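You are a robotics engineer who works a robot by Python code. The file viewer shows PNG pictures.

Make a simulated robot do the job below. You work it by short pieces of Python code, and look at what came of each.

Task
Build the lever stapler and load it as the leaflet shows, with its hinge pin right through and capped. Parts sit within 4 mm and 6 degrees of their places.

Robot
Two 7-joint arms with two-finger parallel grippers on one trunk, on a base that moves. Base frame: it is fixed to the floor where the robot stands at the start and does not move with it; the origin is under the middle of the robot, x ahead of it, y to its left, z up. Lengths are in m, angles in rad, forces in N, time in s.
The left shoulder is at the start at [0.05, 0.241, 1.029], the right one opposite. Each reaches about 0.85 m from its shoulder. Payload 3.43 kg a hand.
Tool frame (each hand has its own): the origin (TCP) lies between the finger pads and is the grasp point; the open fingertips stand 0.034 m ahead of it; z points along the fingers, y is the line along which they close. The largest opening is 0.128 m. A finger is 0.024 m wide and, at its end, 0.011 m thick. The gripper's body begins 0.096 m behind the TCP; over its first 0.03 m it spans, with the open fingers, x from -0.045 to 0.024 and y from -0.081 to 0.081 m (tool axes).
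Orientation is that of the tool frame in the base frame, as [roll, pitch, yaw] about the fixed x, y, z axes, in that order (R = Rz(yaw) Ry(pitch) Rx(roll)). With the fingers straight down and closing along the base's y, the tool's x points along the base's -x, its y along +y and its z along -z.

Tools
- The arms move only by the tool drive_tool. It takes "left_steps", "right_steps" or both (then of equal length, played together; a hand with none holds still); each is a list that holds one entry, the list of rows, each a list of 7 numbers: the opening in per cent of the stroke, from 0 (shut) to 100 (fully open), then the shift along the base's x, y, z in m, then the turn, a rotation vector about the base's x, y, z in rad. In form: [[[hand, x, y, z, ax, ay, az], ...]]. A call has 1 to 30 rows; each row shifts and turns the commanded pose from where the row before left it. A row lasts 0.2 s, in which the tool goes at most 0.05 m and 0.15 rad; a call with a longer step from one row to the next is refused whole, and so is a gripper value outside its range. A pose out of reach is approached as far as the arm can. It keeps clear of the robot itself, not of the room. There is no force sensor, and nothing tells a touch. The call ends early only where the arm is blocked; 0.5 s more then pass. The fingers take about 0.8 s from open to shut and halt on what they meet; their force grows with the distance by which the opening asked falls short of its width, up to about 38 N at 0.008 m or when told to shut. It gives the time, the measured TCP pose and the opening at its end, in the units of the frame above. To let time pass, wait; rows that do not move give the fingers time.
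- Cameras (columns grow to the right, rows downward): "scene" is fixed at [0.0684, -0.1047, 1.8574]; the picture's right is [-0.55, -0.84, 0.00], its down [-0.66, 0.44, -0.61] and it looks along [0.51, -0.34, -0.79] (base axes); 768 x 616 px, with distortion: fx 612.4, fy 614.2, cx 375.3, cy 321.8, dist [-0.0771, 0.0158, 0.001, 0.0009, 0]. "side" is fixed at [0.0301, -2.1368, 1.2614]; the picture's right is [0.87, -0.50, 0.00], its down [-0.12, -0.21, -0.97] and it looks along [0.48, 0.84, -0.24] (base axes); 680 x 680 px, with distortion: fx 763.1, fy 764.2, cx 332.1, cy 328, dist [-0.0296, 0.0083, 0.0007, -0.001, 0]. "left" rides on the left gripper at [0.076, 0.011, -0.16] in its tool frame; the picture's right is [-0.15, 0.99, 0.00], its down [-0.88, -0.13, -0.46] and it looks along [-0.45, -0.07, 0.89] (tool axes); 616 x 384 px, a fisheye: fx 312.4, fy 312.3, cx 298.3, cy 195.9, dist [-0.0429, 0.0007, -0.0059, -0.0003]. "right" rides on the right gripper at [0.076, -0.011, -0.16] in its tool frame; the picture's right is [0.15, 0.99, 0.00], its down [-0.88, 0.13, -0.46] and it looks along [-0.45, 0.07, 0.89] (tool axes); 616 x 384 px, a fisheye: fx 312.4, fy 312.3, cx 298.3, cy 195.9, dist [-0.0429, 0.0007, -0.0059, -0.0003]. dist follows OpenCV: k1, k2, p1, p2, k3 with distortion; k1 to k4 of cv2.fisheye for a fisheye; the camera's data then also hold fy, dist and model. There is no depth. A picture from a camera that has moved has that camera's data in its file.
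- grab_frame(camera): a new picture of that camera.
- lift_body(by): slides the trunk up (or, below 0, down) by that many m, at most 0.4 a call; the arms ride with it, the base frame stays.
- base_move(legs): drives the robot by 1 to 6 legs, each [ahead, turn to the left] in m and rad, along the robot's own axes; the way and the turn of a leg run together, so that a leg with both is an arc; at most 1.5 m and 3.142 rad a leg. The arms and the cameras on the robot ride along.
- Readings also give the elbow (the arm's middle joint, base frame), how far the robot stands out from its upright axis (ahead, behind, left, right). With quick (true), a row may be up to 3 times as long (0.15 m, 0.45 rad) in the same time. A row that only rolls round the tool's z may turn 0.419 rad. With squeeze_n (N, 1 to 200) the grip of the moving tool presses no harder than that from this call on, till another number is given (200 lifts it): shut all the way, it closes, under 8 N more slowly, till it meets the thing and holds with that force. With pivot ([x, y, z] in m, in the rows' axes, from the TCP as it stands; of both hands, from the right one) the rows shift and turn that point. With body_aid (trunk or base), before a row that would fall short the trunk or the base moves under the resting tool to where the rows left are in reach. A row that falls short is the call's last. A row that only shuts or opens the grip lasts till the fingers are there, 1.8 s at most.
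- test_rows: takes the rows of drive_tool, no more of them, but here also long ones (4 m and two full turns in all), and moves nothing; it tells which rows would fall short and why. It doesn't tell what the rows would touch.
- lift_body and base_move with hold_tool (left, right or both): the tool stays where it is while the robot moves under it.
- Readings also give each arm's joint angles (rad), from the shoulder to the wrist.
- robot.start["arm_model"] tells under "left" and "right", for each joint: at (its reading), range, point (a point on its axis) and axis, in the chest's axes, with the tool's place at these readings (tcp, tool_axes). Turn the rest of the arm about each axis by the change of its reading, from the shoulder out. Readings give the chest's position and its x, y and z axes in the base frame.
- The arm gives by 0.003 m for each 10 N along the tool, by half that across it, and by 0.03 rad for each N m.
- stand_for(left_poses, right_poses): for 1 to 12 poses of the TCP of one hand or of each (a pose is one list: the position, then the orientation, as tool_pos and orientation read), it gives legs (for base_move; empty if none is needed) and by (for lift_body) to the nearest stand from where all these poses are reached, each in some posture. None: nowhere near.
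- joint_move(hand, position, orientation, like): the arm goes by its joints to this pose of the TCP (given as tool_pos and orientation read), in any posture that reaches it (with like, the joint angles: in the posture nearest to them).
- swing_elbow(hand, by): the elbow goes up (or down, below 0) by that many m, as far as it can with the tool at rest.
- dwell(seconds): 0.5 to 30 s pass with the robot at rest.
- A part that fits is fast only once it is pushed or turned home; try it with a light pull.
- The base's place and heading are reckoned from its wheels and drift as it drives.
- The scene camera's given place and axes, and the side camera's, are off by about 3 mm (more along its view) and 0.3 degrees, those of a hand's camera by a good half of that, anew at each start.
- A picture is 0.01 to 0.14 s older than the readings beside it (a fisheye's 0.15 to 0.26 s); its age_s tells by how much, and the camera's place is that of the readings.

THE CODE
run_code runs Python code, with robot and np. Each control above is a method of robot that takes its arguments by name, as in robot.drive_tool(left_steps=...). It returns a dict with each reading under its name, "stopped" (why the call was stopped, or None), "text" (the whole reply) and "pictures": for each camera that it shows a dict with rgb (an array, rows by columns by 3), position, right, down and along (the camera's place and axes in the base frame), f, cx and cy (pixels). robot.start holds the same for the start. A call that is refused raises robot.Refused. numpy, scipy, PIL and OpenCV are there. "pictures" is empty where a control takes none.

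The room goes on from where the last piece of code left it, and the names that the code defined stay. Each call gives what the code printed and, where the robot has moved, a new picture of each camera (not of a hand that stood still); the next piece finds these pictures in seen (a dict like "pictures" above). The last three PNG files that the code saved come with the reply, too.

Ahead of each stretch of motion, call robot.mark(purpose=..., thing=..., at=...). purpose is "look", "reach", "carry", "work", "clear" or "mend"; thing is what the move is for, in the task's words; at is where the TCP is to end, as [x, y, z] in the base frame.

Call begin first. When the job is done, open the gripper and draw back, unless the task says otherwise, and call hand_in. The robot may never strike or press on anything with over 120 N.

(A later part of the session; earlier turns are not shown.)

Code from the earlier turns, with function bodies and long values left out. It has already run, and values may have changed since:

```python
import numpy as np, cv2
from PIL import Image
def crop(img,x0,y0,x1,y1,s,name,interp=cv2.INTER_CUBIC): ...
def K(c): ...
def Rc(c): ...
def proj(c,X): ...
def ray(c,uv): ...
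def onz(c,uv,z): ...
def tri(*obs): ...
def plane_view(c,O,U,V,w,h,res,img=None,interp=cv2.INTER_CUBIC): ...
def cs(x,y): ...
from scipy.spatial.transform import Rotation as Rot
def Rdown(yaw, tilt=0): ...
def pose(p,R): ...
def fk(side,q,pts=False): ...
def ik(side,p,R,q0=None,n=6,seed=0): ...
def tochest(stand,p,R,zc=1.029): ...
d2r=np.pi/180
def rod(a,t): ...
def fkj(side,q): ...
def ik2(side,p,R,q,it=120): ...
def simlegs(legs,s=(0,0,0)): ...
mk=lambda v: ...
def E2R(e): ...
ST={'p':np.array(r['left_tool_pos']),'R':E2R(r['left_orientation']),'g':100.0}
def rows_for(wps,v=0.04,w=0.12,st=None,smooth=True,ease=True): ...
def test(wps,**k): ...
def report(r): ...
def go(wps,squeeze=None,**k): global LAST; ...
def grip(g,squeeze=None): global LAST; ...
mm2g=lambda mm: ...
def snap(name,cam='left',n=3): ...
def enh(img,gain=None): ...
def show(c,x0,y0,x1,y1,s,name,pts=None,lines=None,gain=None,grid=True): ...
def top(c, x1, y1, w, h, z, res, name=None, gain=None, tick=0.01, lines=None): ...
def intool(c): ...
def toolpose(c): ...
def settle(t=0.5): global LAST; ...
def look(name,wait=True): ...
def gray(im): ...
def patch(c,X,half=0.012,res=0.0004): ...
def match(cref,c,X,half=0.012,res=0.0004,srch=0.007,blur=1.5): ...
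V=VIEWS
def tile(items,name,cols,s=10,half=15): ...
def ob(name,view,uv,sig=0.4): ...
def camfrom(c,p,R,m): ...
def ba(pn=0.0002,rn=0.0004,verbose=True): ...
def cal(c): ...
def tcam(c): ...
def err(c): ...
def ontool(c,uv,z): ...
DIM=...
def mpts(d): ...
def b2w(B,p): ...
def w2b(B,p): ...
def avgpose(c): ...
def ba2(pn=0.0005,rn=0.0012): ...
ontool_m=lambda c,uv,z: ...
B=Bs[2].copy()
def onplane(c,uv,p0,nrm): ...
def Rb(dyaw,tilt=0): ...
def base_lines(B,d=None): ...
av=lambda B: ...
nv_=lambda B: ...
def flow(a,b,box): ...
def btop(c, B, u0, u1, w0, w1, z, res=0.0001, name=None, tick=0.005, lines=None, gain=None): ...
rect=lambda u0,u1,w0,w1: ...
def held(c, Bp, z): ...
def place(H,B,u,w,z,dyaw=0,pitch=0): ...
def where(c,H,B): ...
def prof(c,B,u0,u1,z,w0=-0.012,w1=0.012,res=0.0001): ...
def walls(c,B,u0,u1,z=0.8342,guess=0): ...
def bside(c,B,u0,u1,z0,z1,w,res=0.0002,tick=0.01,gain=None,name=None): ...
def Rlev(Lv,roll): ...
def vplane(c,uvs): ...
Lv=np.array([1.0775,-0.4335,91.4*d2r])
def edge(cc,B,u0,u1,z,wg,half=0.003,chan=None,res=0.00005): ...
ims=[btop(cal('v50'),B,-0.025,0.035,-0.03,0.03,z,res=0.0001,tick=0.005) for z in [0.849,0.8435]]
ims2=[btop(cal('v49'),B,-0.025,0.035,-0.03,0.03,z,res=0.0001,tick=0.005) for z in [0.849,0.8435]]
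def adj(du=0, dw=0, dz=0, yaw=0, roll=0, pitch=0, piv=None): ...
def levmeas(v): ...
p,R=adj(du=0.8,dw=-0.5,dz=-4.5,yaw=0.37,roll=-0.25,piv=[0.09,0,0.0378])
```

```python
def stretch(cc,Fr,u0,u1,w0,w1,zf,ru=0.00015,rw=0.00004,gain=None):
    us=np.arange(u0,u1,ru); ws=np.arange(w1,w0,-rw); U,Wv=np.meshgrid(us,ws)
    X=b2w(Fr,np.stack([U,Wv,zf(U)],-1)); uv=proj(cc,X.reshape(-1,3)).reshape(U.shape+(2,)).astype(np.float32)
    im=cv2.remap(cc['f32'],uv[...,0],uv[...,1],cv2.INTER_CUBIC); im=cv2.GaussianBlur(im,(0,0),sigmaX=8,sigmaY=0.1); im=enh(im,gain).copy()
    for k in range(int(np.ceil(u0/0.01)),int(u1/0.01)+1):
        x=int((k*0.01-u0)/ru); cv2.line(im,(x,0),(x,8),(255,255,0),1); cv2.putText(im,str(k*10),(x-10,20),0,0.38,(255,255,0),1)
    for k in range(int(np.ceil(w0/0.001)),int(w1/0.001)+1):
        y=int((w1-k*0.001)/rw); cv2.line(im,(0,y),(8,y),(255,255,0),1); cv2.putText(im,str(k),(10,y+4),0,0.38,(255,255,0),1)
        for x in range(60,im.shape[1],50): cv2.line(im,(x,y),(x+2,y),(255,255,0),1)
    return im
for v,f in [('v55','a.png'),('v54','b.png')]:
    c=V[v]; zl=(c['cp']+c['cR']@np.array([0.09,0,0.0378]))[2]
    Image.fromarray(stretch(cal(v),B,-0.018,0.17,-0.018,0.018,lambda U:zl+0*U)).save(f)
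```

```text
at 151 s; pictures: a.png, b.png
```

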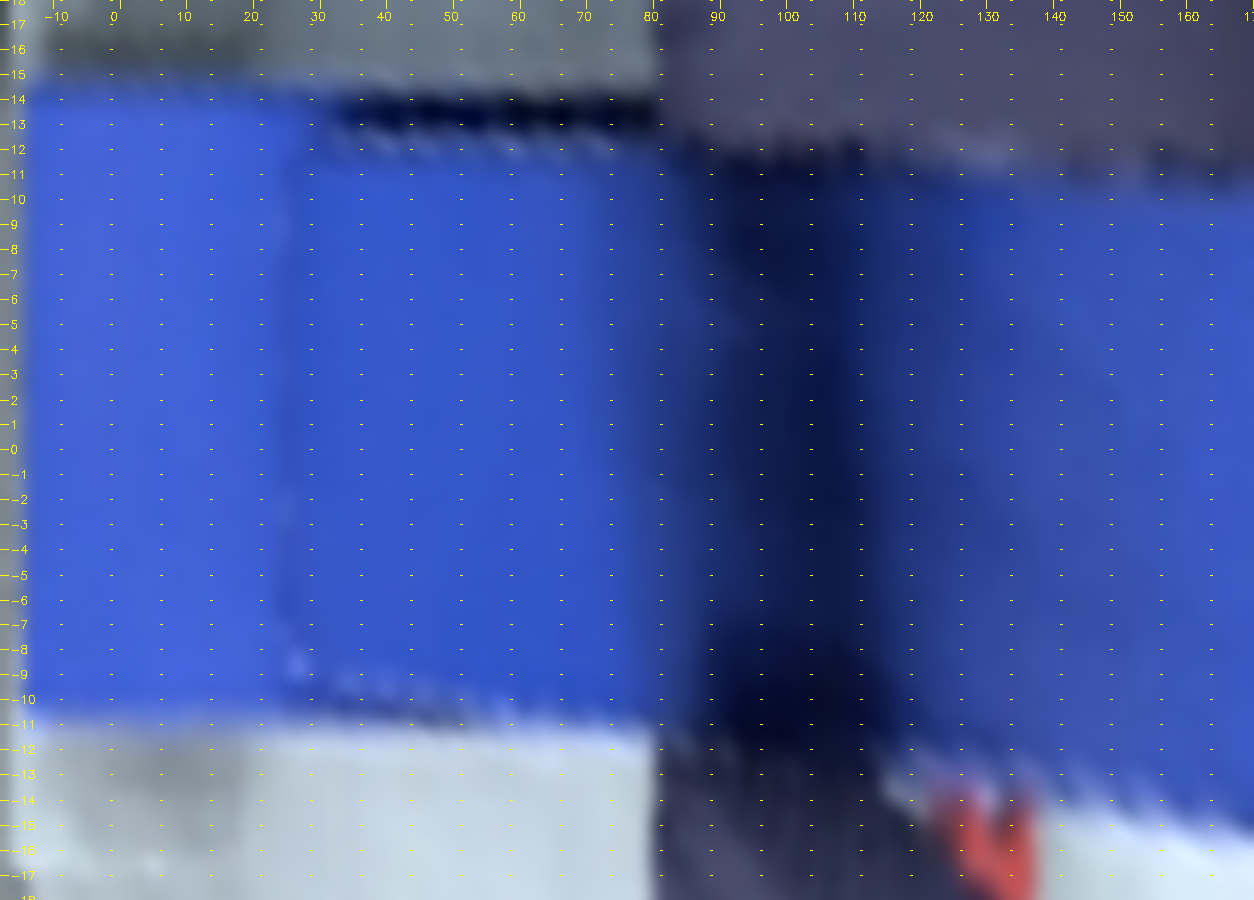

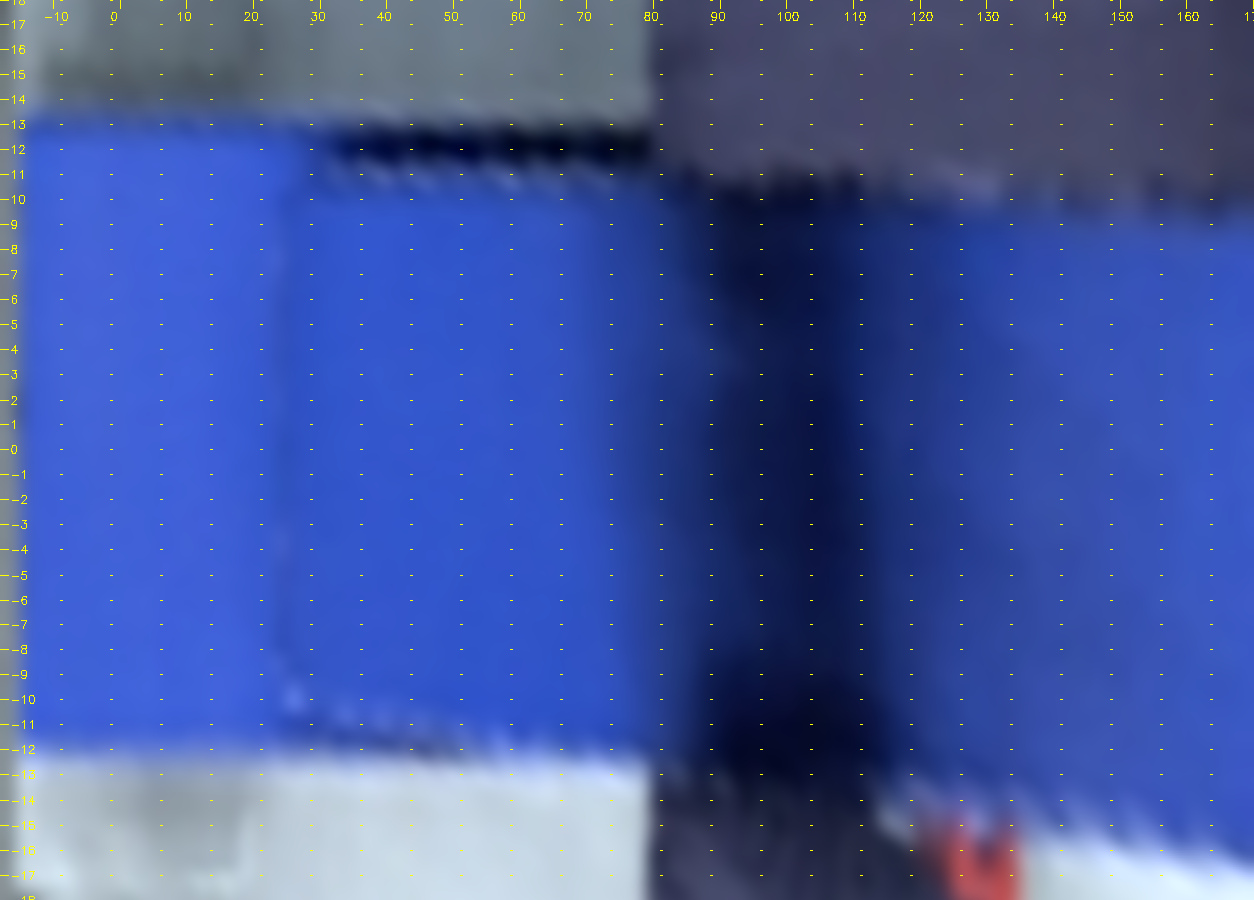

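```python
def tprof(v,x0,x1,z0,z1,y0,y1,ch=0,res=0.00005):
    tc=tcam(v); ts=np.linspace(0,1,40); ys=np.arange(y0,y1,res)
    X=np.stack([np.repeat((x0+(x1-x0)*ts)[:,None],len(ys),1),np.repeat(ys[None],40,0),np.repeat((z0+(z1-z0)*ts)[:,None],len(ys),1)],-1)
    uv=proj(tc,X.reshape(-1,3)).reshape(40,len(ys),2).astype(np.float32)
    im=cv2.remap(V[v]['f32'],uv[...,0],uv[...,1],cv2.INTER_CUBIC)
    return ys,(im[...,ch] if np.isscalar(ch) else im@np.array(ch,float)).mean(0)
def mid(ys,p):
    n=len(p)//6; a,b=p[:n].mean(),p[-n:].mean(); f=(p-a)/(b-a); return ys[0]+(1-f).sum()*(ys[1]-ys[0])
for v in ['v53','v54','v55']:
    R_=[];L_=[]
    xs=np.arange(0.102,0.02,-0.01)
    for x in xs:
        R_.append(mid(*tprof(v,x,x-0.01,0.0378,0.0378,0.0135-0.0011,0.0135+0.0013)))
        L_.append(mid(*tprof(v,x,x-0.01,0.0378,0.0378,-0.012-0.0013,-0.012+0.0011)))
    print(v,'R',np.round(np.array(R_)*1e3,2),'yaw',round(np.polyfit(-xs,R_,1)[0]/d2r,2)); print('    L',np.round(np.array(L_)*1e3,2),'yaw',round(np.polyfit(-xs[:6],L_[:6],1)[0]/d2r,2))
Lv0=np.array([1.0775,-0.4335,91.4*d2r])
ims=[enh(plane_view(cal(v),b2w(Lv0,[0.221,0.025,0.815]),-nv_(Lv0),[0,0,-1],0.05,0.04,0.0001,V[v]['f32']),3.0) for v in ['v36','v37']]
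Image.fromarray(np.hstack(ims)).save('c.png')
print(tcam('v55')['position'])
```

```text
v53 R [13.35 13.3  13.31 13.5  13.26 13.17 13.16 13.11 13.2 ] yaw -0.17
    L [-12.26 -11.91 -11.92 -12.7  -12.2   -1.13 -10.54 -12.19  -7.45] yaw 8.84
v54 R [13.76 13.73 13.59 13.43 13.25 13.18 13.18 13.13 13.17] yaw -0.5
    L [-11.97 -11.97 -11.98 -12.06 -12.15 -12.3  -12.22 -12.13 -12.27] yaw -0.37
v55 R [13.78 13.85 13.95 13.42 13.26 13.17 13.17 13.11 13.23] yaw -0.59
    L [-11.94 -11.93 -11.95 -12.06 -12.14 -12.29 -12.22 -12.13 -12.27] yaw -0.41
[ 0.0751  0.0123 -0.1576]
at 151 s; pictures: c.png
```

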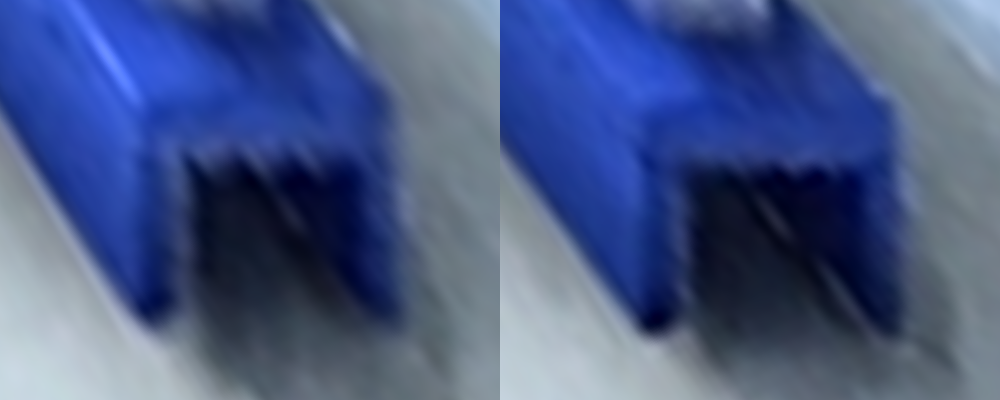

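```python
for i in range(20,42):
    v='v%d'%i
    if 'cp' in V[v]: print(v,np.round(V[v]['cp'],3),V[v]['open'])
for n in ['HM','Hm','H','HS','HF']:
    if n in globals(): print(n,globals()[n])
```

```text
v20 [ 0.952 -0.479  0.841] 0.0162
v21 [ 0.7   -0.188  0.906] 0.0422
v22 [ 0.592 -0.213  0.885] 0.0422
v23 [ 0.59  -0.224  0.82 ] 0.0163
v24 [ 0.917 -0.414  0.896] 0.0161
v25 [ 0.917 -0.413  0.864] 0.0161
v26 [ 0.916 -0.413  0.86 ] 0.0161
v27 [ 0.916 -0.413  0.861] 0.0161
v28 [ 0.915 -0.404  0.925] 0.0299
v29 [ 0.741 -0.156  0.867] 0.0299
v30 [ 0.74  -0.155  0.832] 0.0125
v31 [ 0.971 -0.514  0.885] 0.0125
v32 [ 0.972 -0.518  0.886] 0.0125
v33 [ 0.972 -0.517  0.87 ] 0.0125
v34 [ 0.972 -0.52   0.87 ] 0.0125
v35 [ 0.972 -0.522  0.869] 0.0246
v36 [ 0.882 -0.133  0.865] 0.0246
v37 [ 0.884 -0.133  0.833] 0.0126
v38 [ 0.94  -0.465  0.884] 0.0124
v39 [ 0.943 -0.464  0.883] 0.0124
v40 [ 0.945 -0.464  0.87 ] 0.0124
v41 [ 0.946 -0.467  0.868] 0.0124
HM (array([0.0421, 0.0003, 0.0582]), array([[-0.9281, -0.0021,  0.3723],
       [-0.0014,  1.    ,  0.0023],
       [-0.3723,  0.0017, -0.9281]]))
H [[ 0.7576 -0.2193  0.8035]
 [ 0.8    -0.2315  0.8035]]
HS (array([0.0005, 0.0005, 0.0433]), array([[-1.,  0.,  0.],
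       [ 0.,  1.,  0.],
       [ 0.,  0., -1.]]))
HF (array([0.0425, 0.0002, 0.0469]), array([[-1.    , -0.0024,  0.0021],
       [-0.0024,  1.    ,  0.0012],
       [-0.0021,  0.0012, -1.    ]]))
at 151 s; pictures: none, as the robot has not moved
```

```python
def tstretch(v,z,x1=0.11,x0=-0.09,y0=-0.018,y1=0.018):
    tc=tcam(v); xs=np.arange(x1,x0,-0.00016); ys=np.arange(y1,y0,-0.00008); X,Y=np.meshgrid(xs,ys)
    uv=proj(tc,np.stack([X,Y,z+0*X],-1).reshape(-1,3)).reshape(X.shape+(2,)).astype(np.float32)
    im=enh(cv2.GaussianBlur(cv2.remap(V[v]['f32'],uv[...,0],uv[...,1],cv2.INTER_CUBIC),(0,0),sigmaX=4,sigmaY=0.1)).copy()
    for k in range(-9,12):
        x=int((x1-k*0.01)/0.00016); cv2.putText(im,str(k*10),(x-10,12),0,0.38,(255,255,0),1)
    for k in range(-16,17,2):
        y=int((y1-k*0.001)/0.00008); cv2.putText(im,str(k),(4,y+4),0,0.38,(255,255,0),1)
        for x in range(60,im.shape[1],50): cv2.line(im,(x,y),(x+2,y),(255,255,0),1)
    return im
Image.fromarray(np.vstack([tstretch('v38',0.028),tstretch('v31',0.028),tstretch('v53',0.0378)])).save('a.png')
```

```text
at 151 s; pictures: a.png
```

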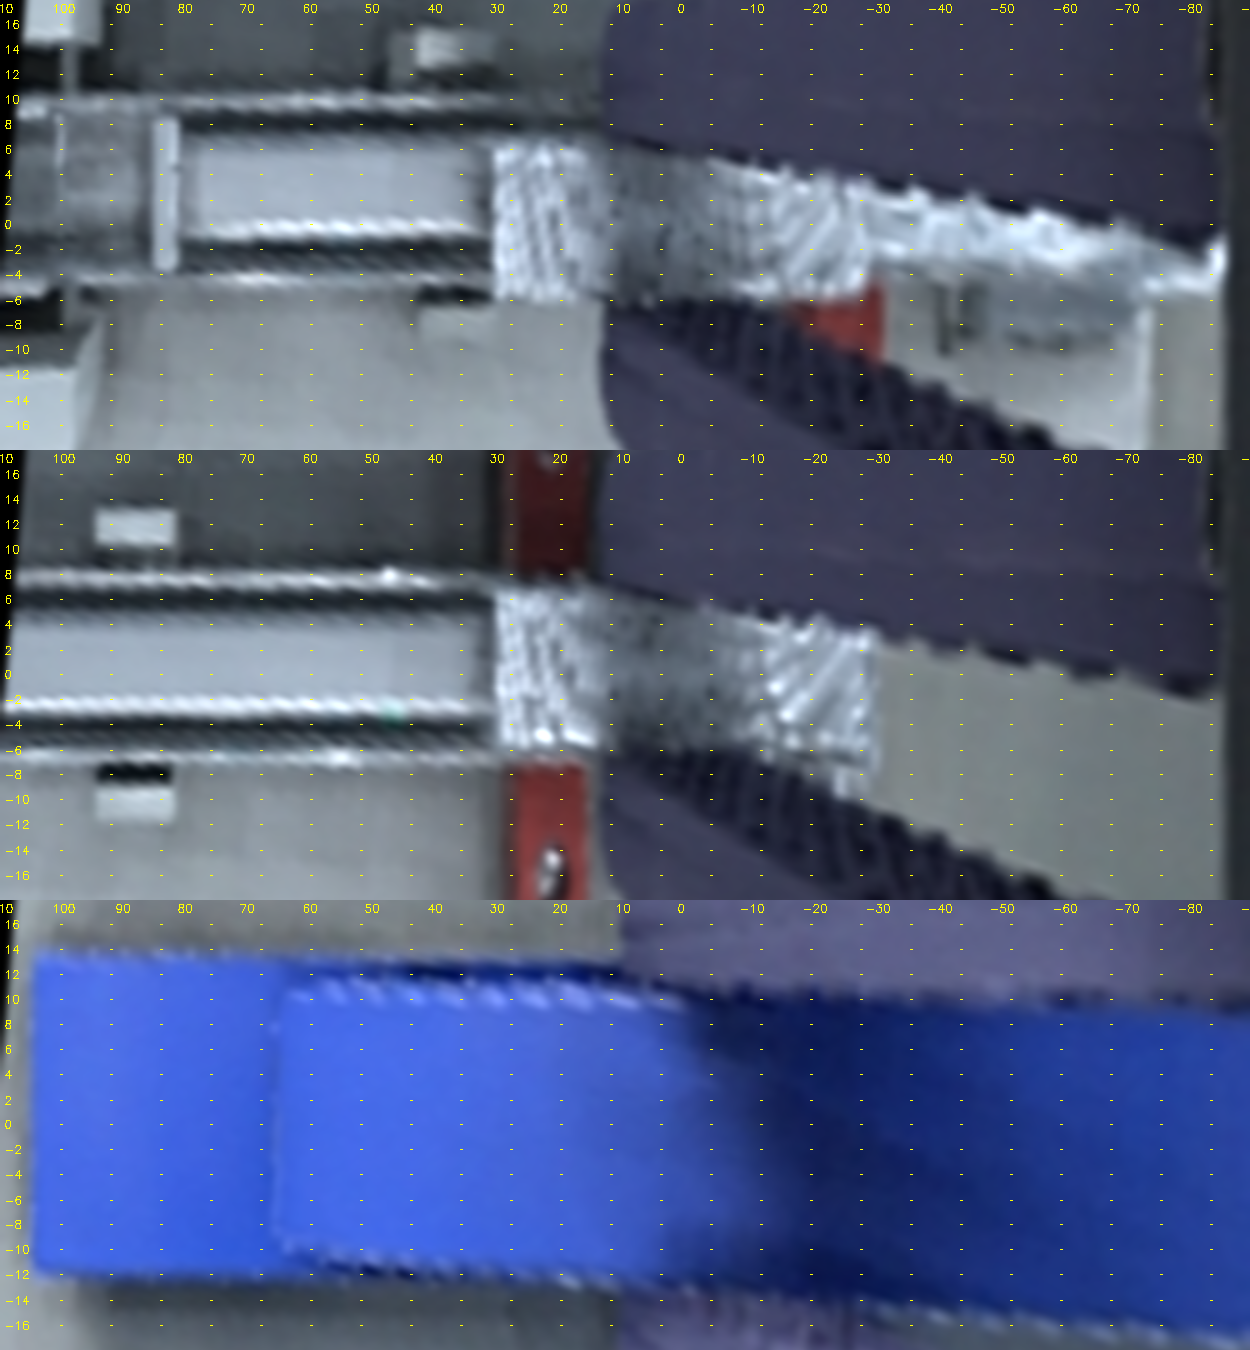

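```python
def wprof(cc,Fr,u0,u1,z,w0,w1,ch,res=0.00005,sl=0):
    us=np.linspace(u0,u1,60); ws=np.arange(w0,w1,res); U,Wv=np.meshgrid(us,ws,indexing='ij'); Wv=Wv+sl*(U-U.mean())
    uv=proj(cc,b2w(Fr,np.stack([U,Wv,z+0*U],-1)).reshape(-1,3)).reshape(U.shape+(2,)).astype(np.float32)
    return ws,(cv2.remap(cc['f32'],uv[...,0],uv[...,1],cv2.INTER_CUBIC)@np.array(ch,float)).mean(0)
def gpk(ws,p):
    g=np.abs(np.gradient(cv2.GaussianBlur(p[:,None].astype(np.float32),(0,0),6)[:,0])); g[:8]=0; g[-8:]=0; return ws[np.argmax(g)]
c52=cal('v52'); c53=dict(c52); c53['f32']=V['v53']['f32']
print('static check',flow('v52','v53',(480,80,600,260)),'cam in Lv',w2b(Lv,c52['position']),'tool roll',np.round(Rot.from_matrix(V['v52']['cR']@Rdown(Lv[2],0).T).as_rotvec()/d2r,2))
for nm,cc,off in [('v52',c52,0),('v53',c53,0.002)]:
    print(nm)
    print(' beamR',[round(gpk(*wprof(cc,Lv,u,u+0.012,0.805,0.0118+off-0.002,0.0118+off+0.002,[1,1,0]))*1e3,2) for u in np.arange(-0.012,0.07,0.012)])
    print(' beamRb',[round(gpk(*wprof(cc,Lv,u,u+0.012,0.805,0.0118+off-0.002,0.0118+off+0.002,[-1,0,1]))*1e3,2) for u in np.arange(-0.012,0.02,0.012)])
    print(' beamL',[round(gpk(*wprof(cc,Lv,u,u+0.012,0.805,-0.0138+off-0.002,-0.0138+off+0.002,[-1,0,1]))*1e3,2) for u in np.arange(-0.012,0.03,0.012)])
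for nm,cc,w185,sl in [('v52',c52,-0.0235,-0.07),('v53',c53,-0.0175,-0.05)]:
    print(nm,'handleL',[round(gpk(*wprof(cc,Lv,u,u+0.012,0.805,w185+sl*(u+0.006-0.185)-0.002,w185+sl*(u+0.006-0.185)+0.002,[-1,0,1],sl=sl))*1e3,2) for u in [0.055,0.067,0.136,0.148,0.16,0.172]])
print('v52 beamR far',[round(gpk(*wprof(c52,Lv,u,u+0.012,0.805,0.0118-0.002,0.0118+0.002,[1,1,0]))*1e3,2) for u in np.arange(0.07,0.175,0.012)])
Image.fromarray(np.vstack([stretch(cc,Lv,-0.018,0.185,-0.026,0.016,lambda U:0.805+0*U,ru=0.00016,rw=0.00007) for cc in(c52,c53)])).save('a.png')
```

```text
static check (array([0.08, 0.2 ], dtype=float32), 0.997) cam in Lv [0.0142 0.0229 1.0003] tool roll [ 0.4  -2.91  0.04]
v52
 beamR [np.float64(12.35), np.float64(11.35), np.float64(11.15), np.float64(11.0), np.float64(11.0), np.float64(11.0), np.float64(11.0)]
 beamRb [np.float64(11.95), np.float64(11.85), np.float64(11.5)]
 beamL [np.float64(-14.1), np.float64(-14.2), np.float64(-14.25), np.float64(-14.3)]
v53
 beamR [np.float64(13.15), np.float64(13.8), np.float64(14.0), np.float64(13.65), np.float64(13.7), np.float64(13.65), np.float64(13.6)]
 beamRb [np.float64(14.35), np.float64(14.25), np.float64(14.15)]
 beamL [np.float64(-11.6), np.float64(-11.65), np.float64(-11.75), np.float64(-11.9)]
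v52 handleL [np.float64(-14.72), np.float64(-15.46), np.float64(-20.34), np.float64(-21.08), np.float64(-22.02), np.float64(-22.76)]
v53 handleL [np.float64(-11.55), np.float64(-11.8), np.float64(-15.05), np.float64(-15.7), np.float64(-16.15), np.float64(-16.85)]
v52 beamR far [np.float64(11.0), np.float64(10.75), np.float64(10.7), np.float64(10.7), np.float64(10.65), np.float64(10.65), np.float64(10.45), np.float64(10.5), np.float64(10.6)]
at 151 s; pictures: a.png
```

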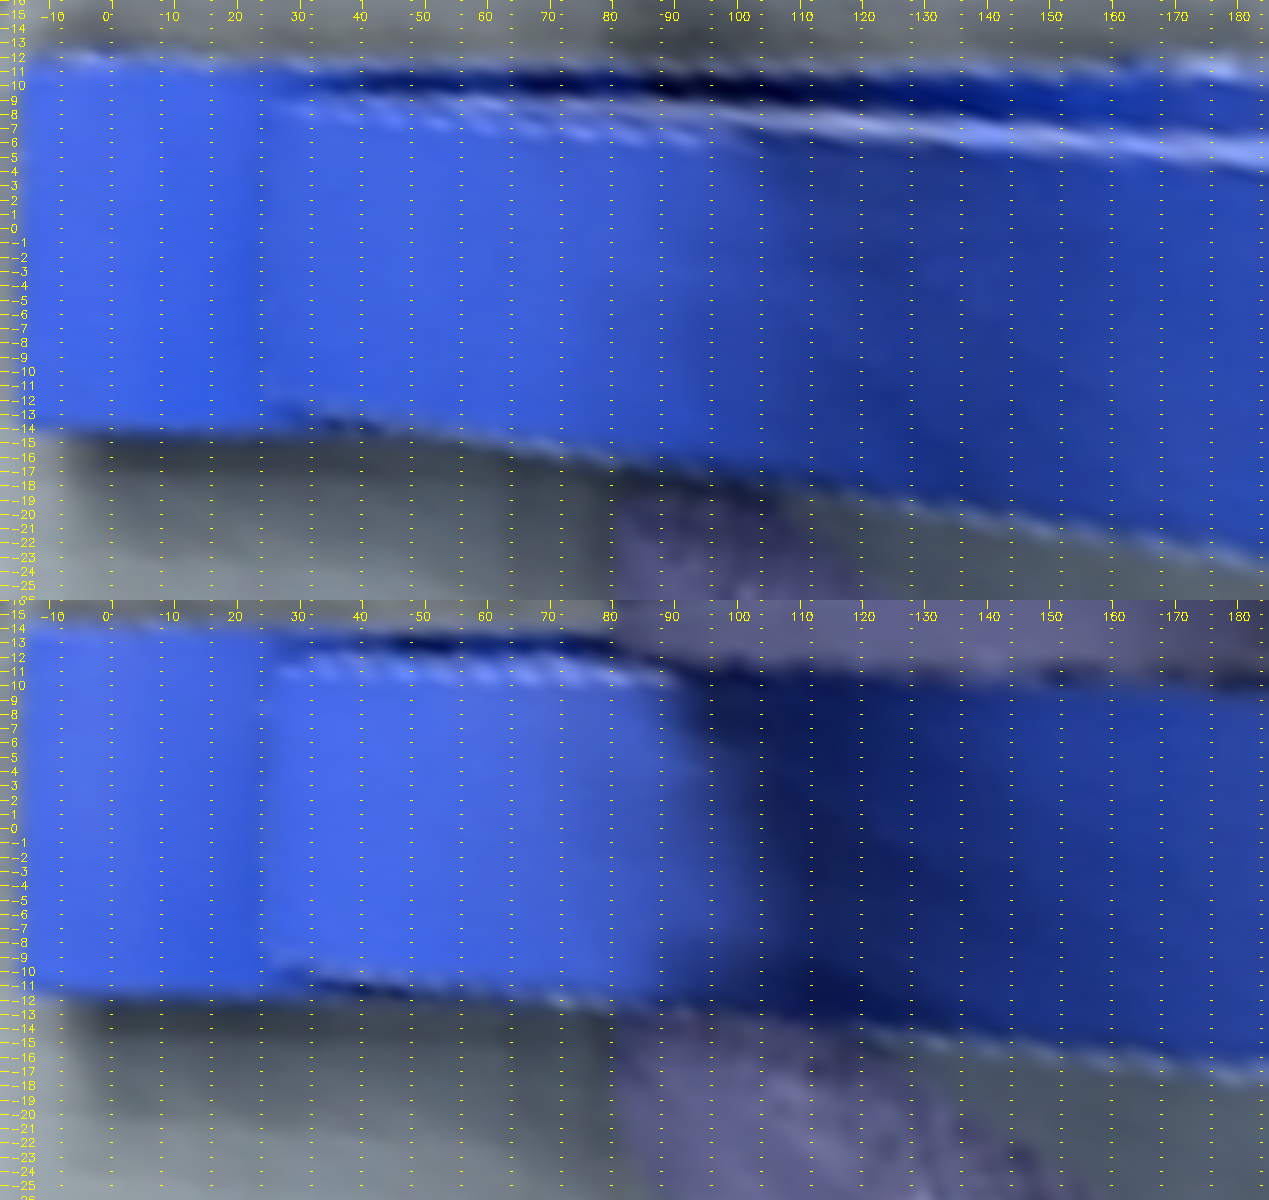

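```python
def levmeas(v):
    c=V[v]; cc=cal(v); zl=(c['cp']+c['cR']@np.array([0.09,0,0.0378]))[2]
    P=w2b(B,[c['cp']+c['cR']@np.array(q) for q in [(0.0908,0.00068,0.0603),(-0.11,-0.00009,0.0603)]])
    e=[edge(cc,B,-0.012,0.012,zl,s*0.0128+P[0,1],chan=[-1,0,1]) for s in(-1,1)]
    us2=np.arange(-0.01,0.08,0.01); pl=np.array([np.mean([edge(cc,B,u0,u0+0.01,DIM['zt'],s*0.0378) for s in(-1,1)]) for u0 in us2]); k2=np.polyfit(us2+0.005,pl,1)
    print('ztop %.4f lever w seen %.2f width %.2f | plate w %.2f yaw %.2f | ear bottom rel w %.2f z %.4f, skirt bottom rel w %.2f z %.4f'%(zl,np.mean(e)*1e3,(e[1]-e[0])*1e3,k2[1]*1e3,k2[0]/d2r,(P[0,1]-k2[1])*1e3,P[0,2],(P[1,1]-np.polyval(k2,0.2))*1e3,P[1,2]))
    ims=[btop(cc,B,-0.03,0.03,-0.03,0.03,z,res=0.0001,tick=0.005) for z in [zl,0.849]]
    Image.fromarray(np.hstack(ims)).save('a.png')
levmeas('v54'); levmeas('v55')
p,R=adj(dw=-0.1,dz=-0.3,yaw=0.2,piv=[-0.11,0,0.0378])
go([(p,R,None)],v=0.003)
c=look('v56'); levmeas('v56')
```

```text
ztop 0.8782 lever w seen 0.55 width 25.55 | plate w -0.27 yaw 0.04 | ear bottom rel w 0.90 z 0.8557, skirt bottom rel w 0.29 z 0.8559
ztop 0.8729 lever w seen 1.88 width 25.60 | plate w 0.86 yaw 0.03 | ear bottom rel w 0.93 z 0.8504, skirt bottom rel w 0.27 z 0.8512
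t 152.1 stop None p [ 0.9291 -0.4387  0.9092] err mm [-2.   1.7  0.4] rot deg [-0.03 -0.04 -0.1 ] open 0.0212 q [1.403, 1.019, -1.377, 1.672, 1.491, -1.628, -0.066] el [0.7512, -0.1938, 1.1306]
v56 cam-tool [ 0.9307 -0.4389  0.9106] err mm [-0.3  1.5  1.8] rot [-0.02 -0.04 -0.09] open 0.0212
ztop 0.8726 lever w seen -0.02 width 25.65 | plate w 0.50 yaw 0.07 | ear bottom rel w -0.59 z 0.8501, skirt bottom rel w 0.44 z 0.8505
at 153 s; pictures: scene, side, a.png
```

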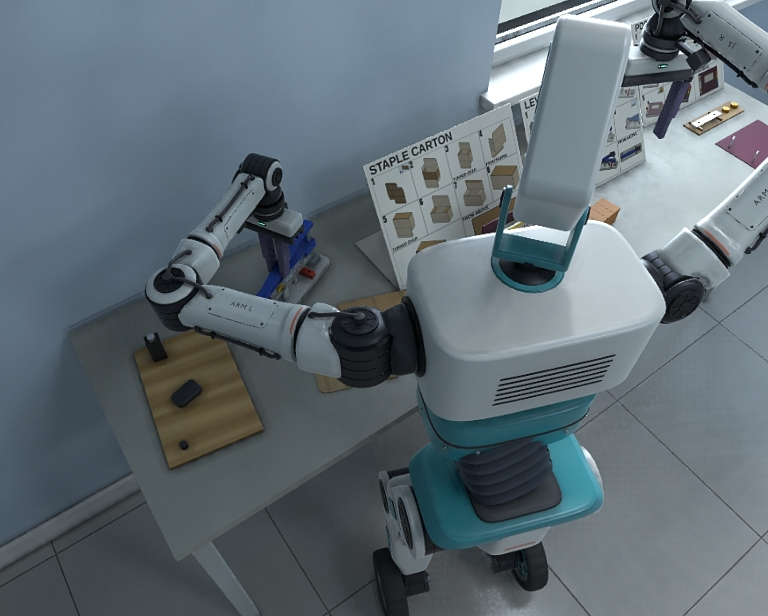

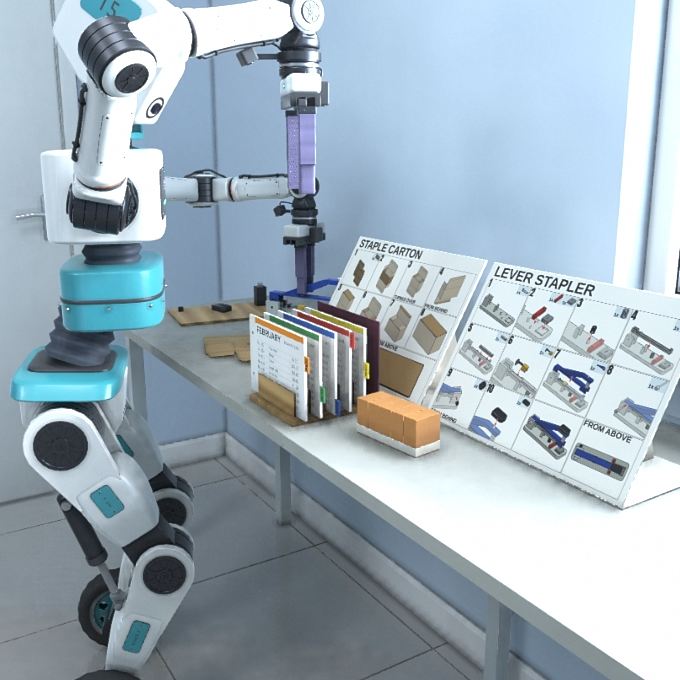

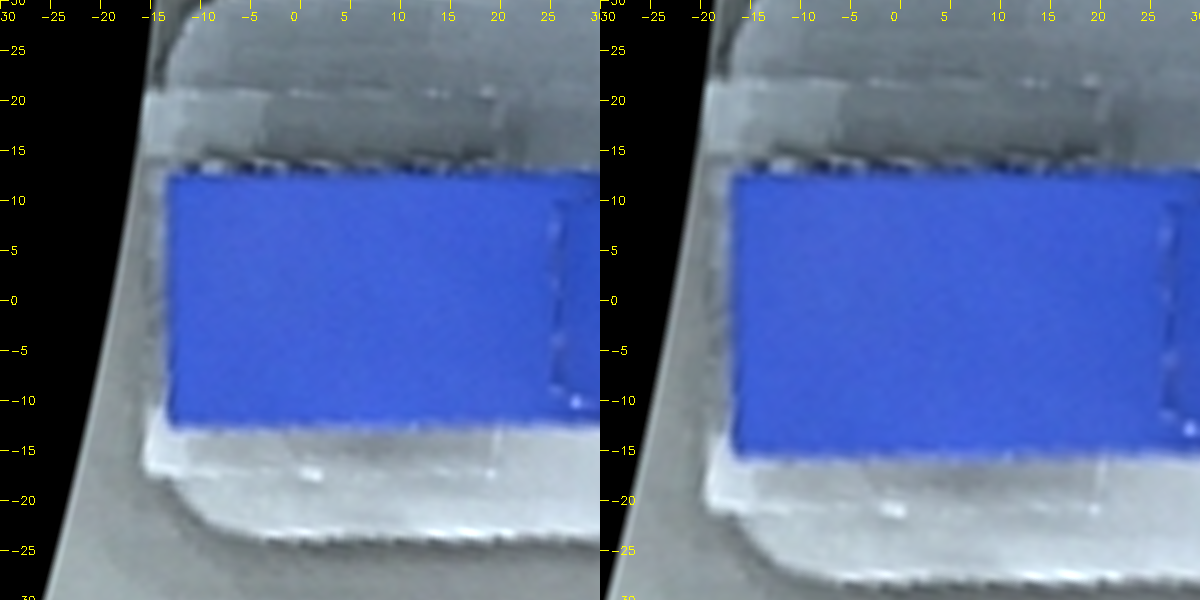

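```python
p,R=adj(dw=0.15,dz=0.0,yaw=-0.2,piv=[-0.11,0,0.0378])
go([(p,R,None)],v=0.003)
c=look('v57'); levmeas('v57')
```

```text
t 153.0 stop None p [ 0.9305 -0.4367  0.9117] err mm [-1.   3.4  2.9] rot deg [-0.08  0.06 -0.08] open 0.0212 q [1.403, 1.021, -1.377, 1.67, 1.492, -1.628, -0.072] el [0.7512, -0.1938, 1.1306]
v57 cam-tool [ 0.9311 -0.4373  0.9107] err mm [-0.5  2.8  1.9] rot [0.05 0.03 0.03] open 0.0212
ztop 0.8729 lever w seen 1.10 width 25.65 | plate w 0.40 yaw -0.06 | ear bottom rel w 0.63 z 0.8504, skirt bottom rel w 1.83 z 0.8505
at 154 s; pictures: scene, side, a.png
```

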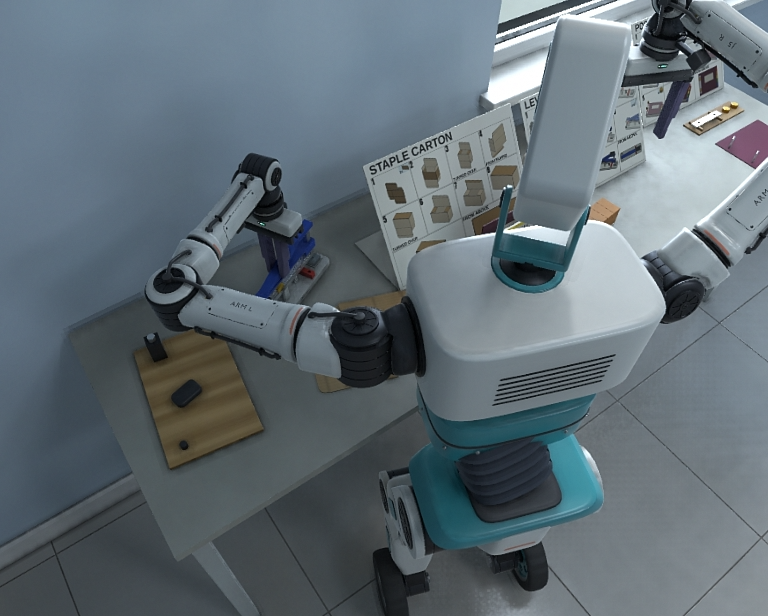

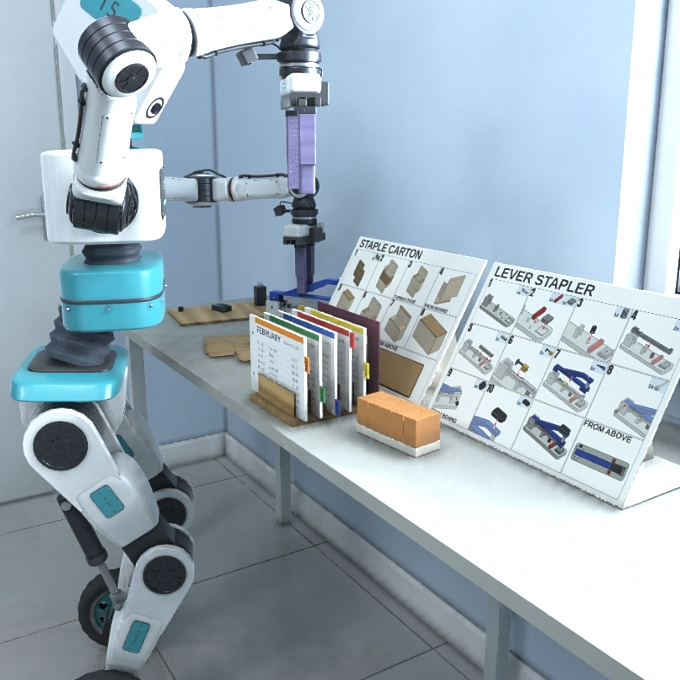

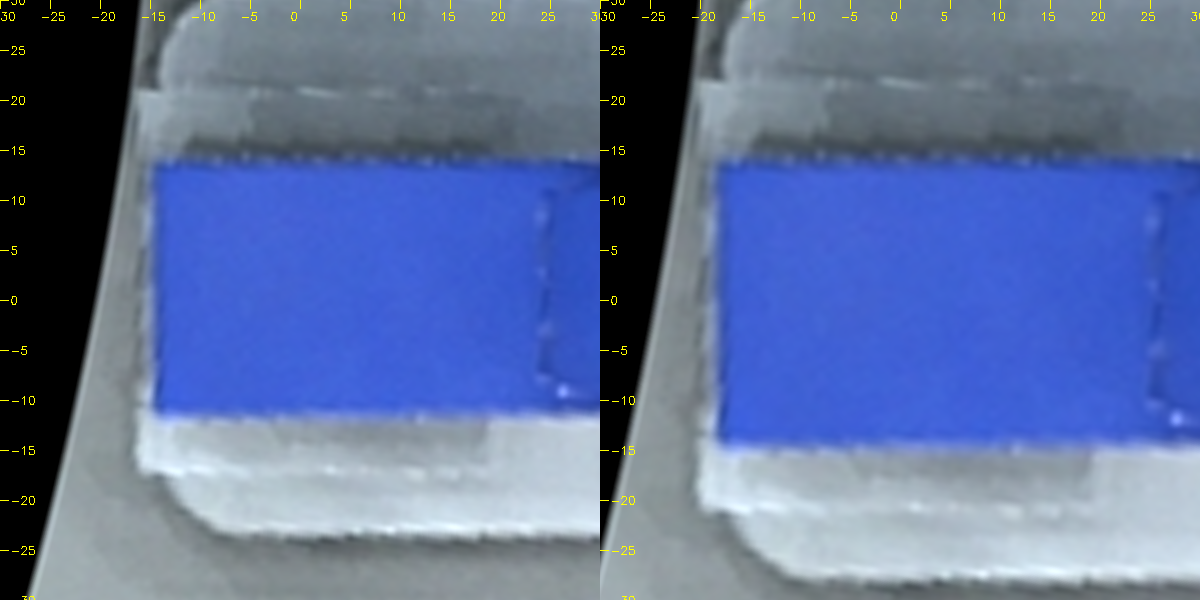

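```python
p,R=adj(dw=-0.55,dz=-0.5,yaw=-0.2)
go([(p,R,None),(p+[0,0,-0.0040],R,None)],v=0.0012,smooth=False)
c=look('v58'); levmeas('v58')
```

```text
t 154.8 stop None p [ 0.9305 -0.4398  0.9057] err mm [-0.5  0.6  1.4] rot deg [ 0.05  0.06 -0.28] open 0.0212 q [1.395, 1.018, -1.379, 1.667, 1.487, -1.621, -0.077] el [0.7535, -0.1976, 1.13]
v58 cam-tool [ 0.9311 -0.439   0.9062] err mm [0.1 1.4 1.9] rot [ 0.    0.04 -0.17] open 0.0212
ztop 0.8683 lever w seen 0.99 width 25.60 | plate w 0.35 yaw -0.02 | ear bottom rel w 0.54 z 0.8458, skirt bottom rel w 0.18 z 0.8460
at 155 s; pictures: scene, left, side, a.png
```

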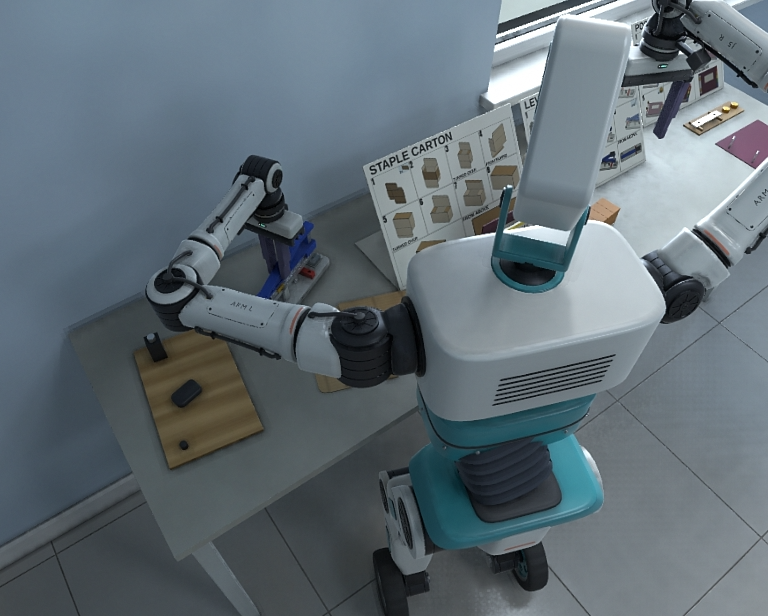

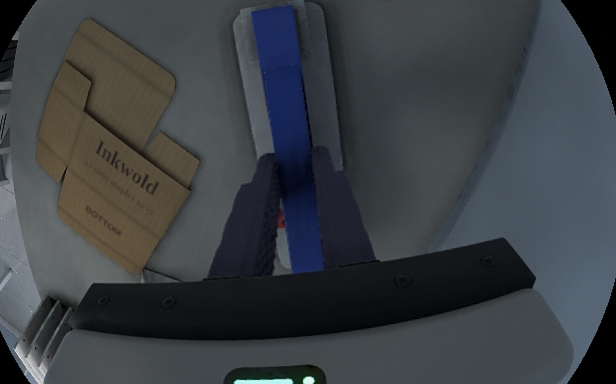

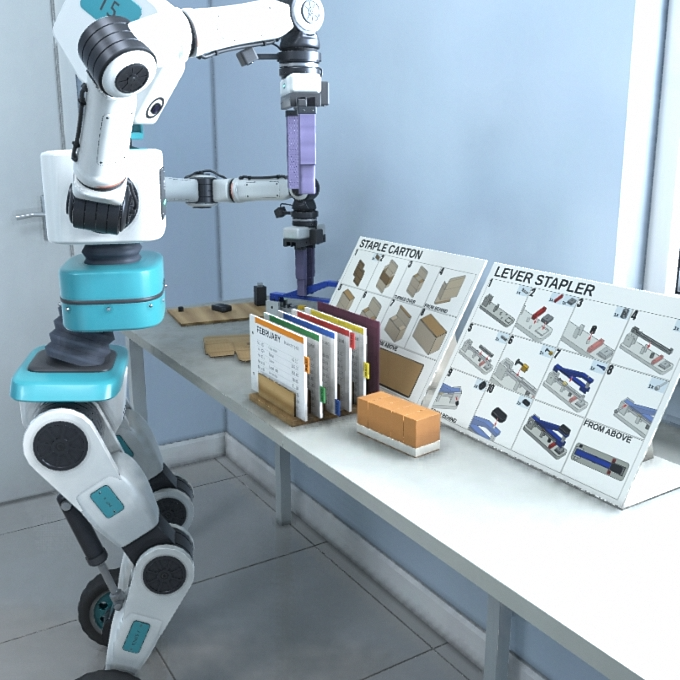

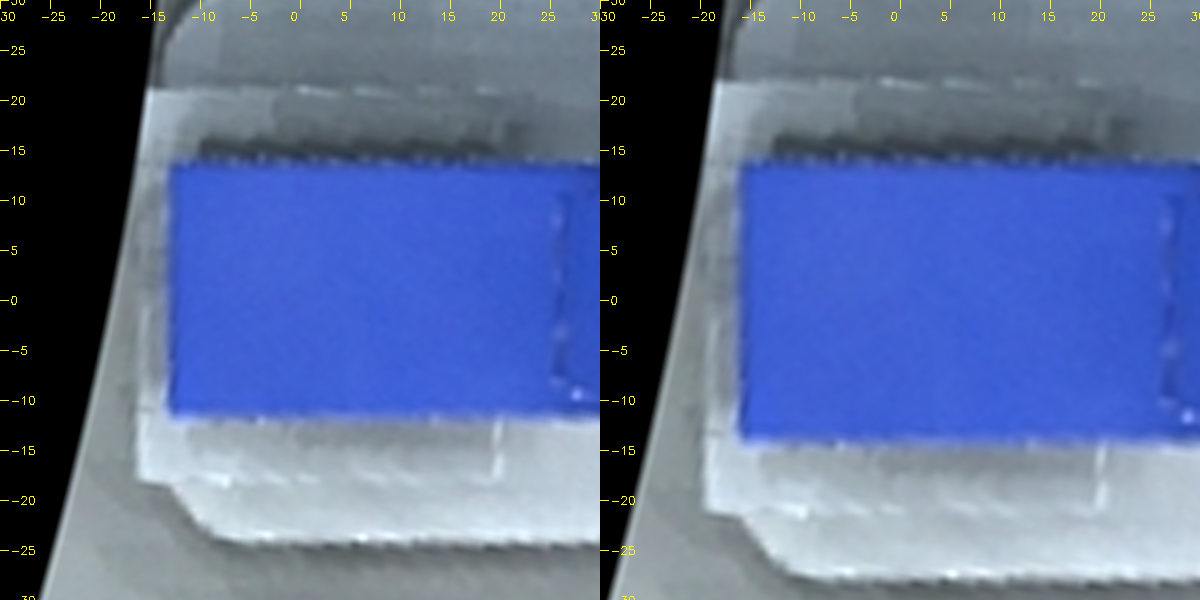

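```python
p,R=adj(dz=-7.0,du=-0.2)
go([(p,R,None)],v=0.002)
c=look('v59'); levmeas('v59')
def levpix(v):
    # rear edge of the lever along tool x, at the beam's level
    tc=tcam(v); xs=np.arange(0.100,0.109,0.00005); ys=np.linspace(-0.008,0.009,40); X,Y=np.meshgrid(xs,ys)
    uv=proj(tc,np.stack([X,Y,0.0378+0*X],-1).reshape(-1,3)).reshape(X.shape+(2,)).astype(np.float32)
    p=(cv2.remap(V[v]['f32'],uv[...,0],uv[...,1],cv2.INTER_CUBIC)@np.array([-1.,0,1])).mean(0)
    hl=gpk(*tprof(v,-0.06,-0.075,0.0378,0.0378,-0.0185,-0.0135,ch=[-1,0,1]))
    print(v,'rear x %.2f handle left edge %.2f'%(gpk(xs,p)*1e3,hl*1e3))
for v in ['v54','v58','v59']: levpix(v)
```

```text
t 156.8 stop None p [ 0.9293 -0.4388  0.8987] err mm [-1.6  1.4  1.4] rot deg [ 0.05  0.06 -0.16] open 0.0212 q [1.382, 1.016, -1.382, 1.665, 1.478, -1.607, -0.077] el [0.7523, -0.1959, 1.128]
v59 cam-tool [ 0.9312 -0.4387  0.8988] err mm [0.3 1.5 1.5] rot [ 0.07  0.17 -0.06] open 0.0212
ztop 0.8611 lever w seen 0.98 width 25.65 | plate w 0.31 yaw 0.02 | ear bottom rel w 0.54 z 0.8386, skirt bottom rel w 0.43 z 0.8383
v54 rear x 104.90 handle left edge -16.30
v58 rear x 104.90 handle left edge -16.30
v59 rear x 104.90 handle left edge -16.30
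at 157 s; pictures: scene, left, side, a.png
```

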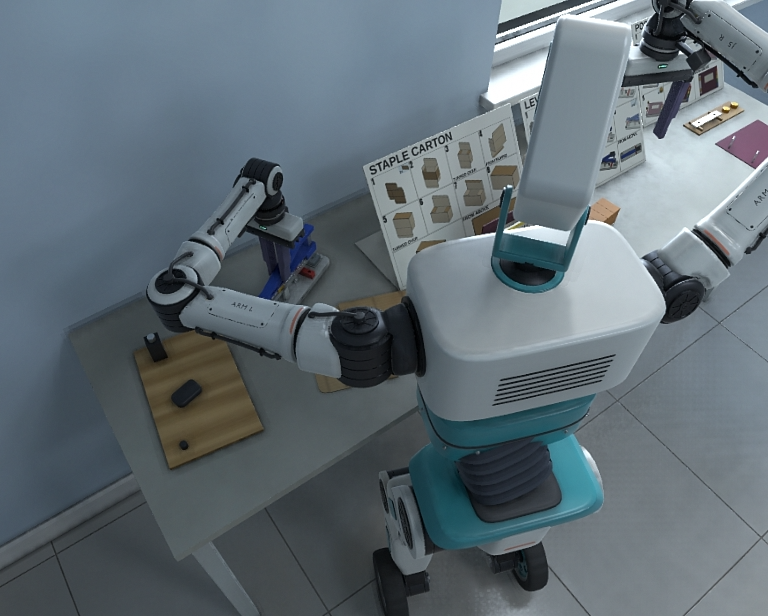

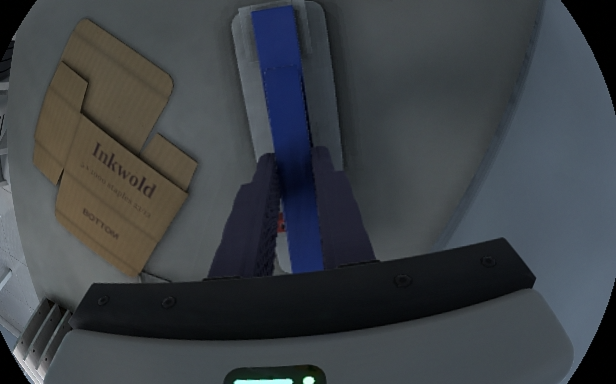

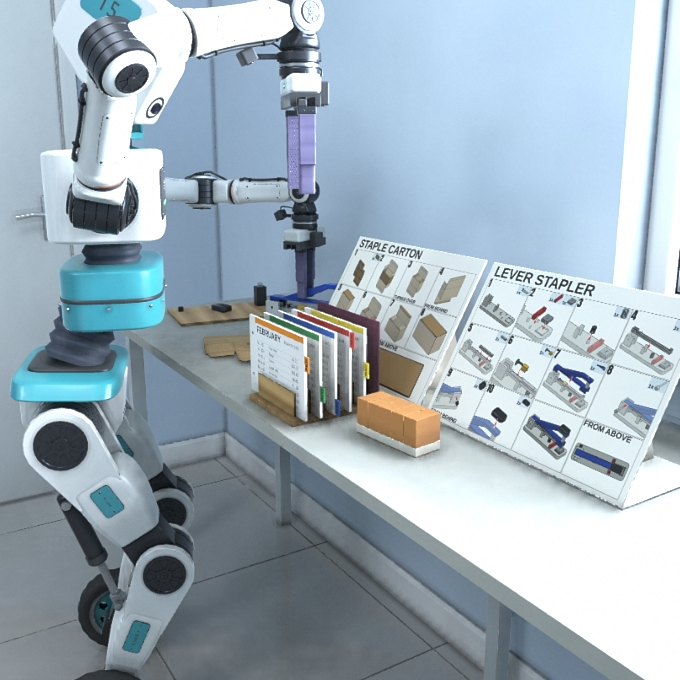

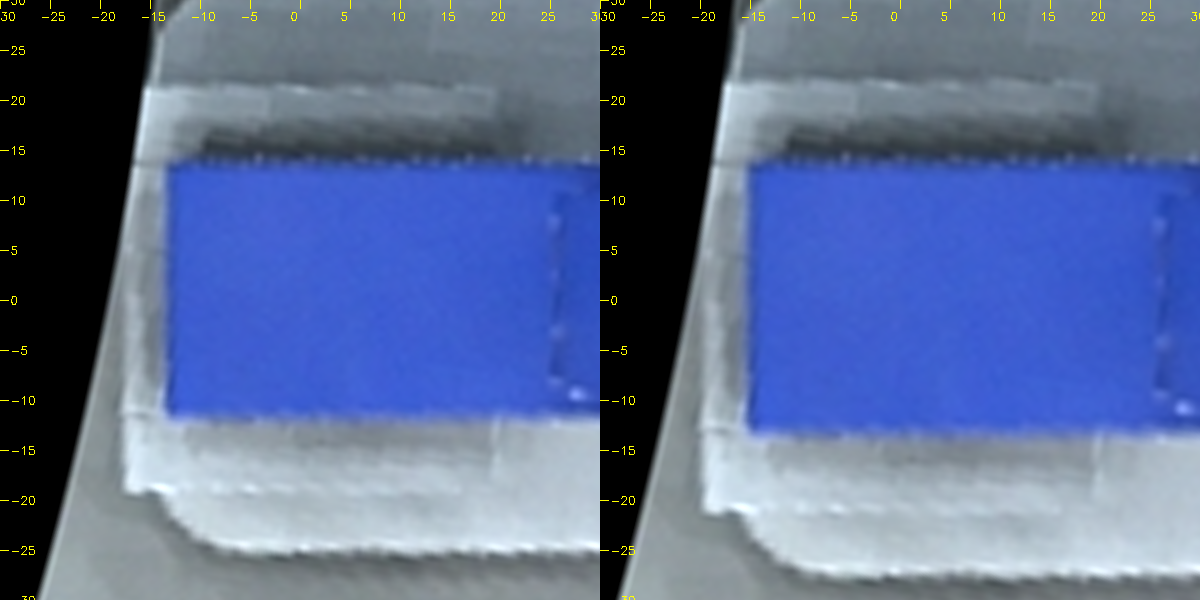

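```python
p,R=adj(dz=-13.0,du=-0.3)
go([(p,R,None)],v=0.003)
c=look('v60'); levmeas('v60'); levpix('v60')
```

```text
t 158.6 stop None p [ 0.9308 -0.4381  0.8881] err mm [-0.   1.8  3.8] rot deg [-0.18  0.   -0.05] open 0.0212 q [1.358, 1.018, -1.388, 1.662, 1.464, -1.58, -0.079] el [0.7539, -0.1964, 1.121]
v60 cam-tool [ 0.931  -0.4377  0.8884] err mm [0.2 2.2 4.1] rot [-0.16  0.11  0.03] open 0.0212
ztop 0.8503 lever w seen 0.91 width 25.15 | plate w 0.35 yaw -0.02 | ear bottom rel w 0.54 z 0.8278, skirt bottom rel w 0.89 z 0.8284
v60 rear x 104.75 handle left edge -16.35
at 159 s; pictures: scene, left, side, a.png
```

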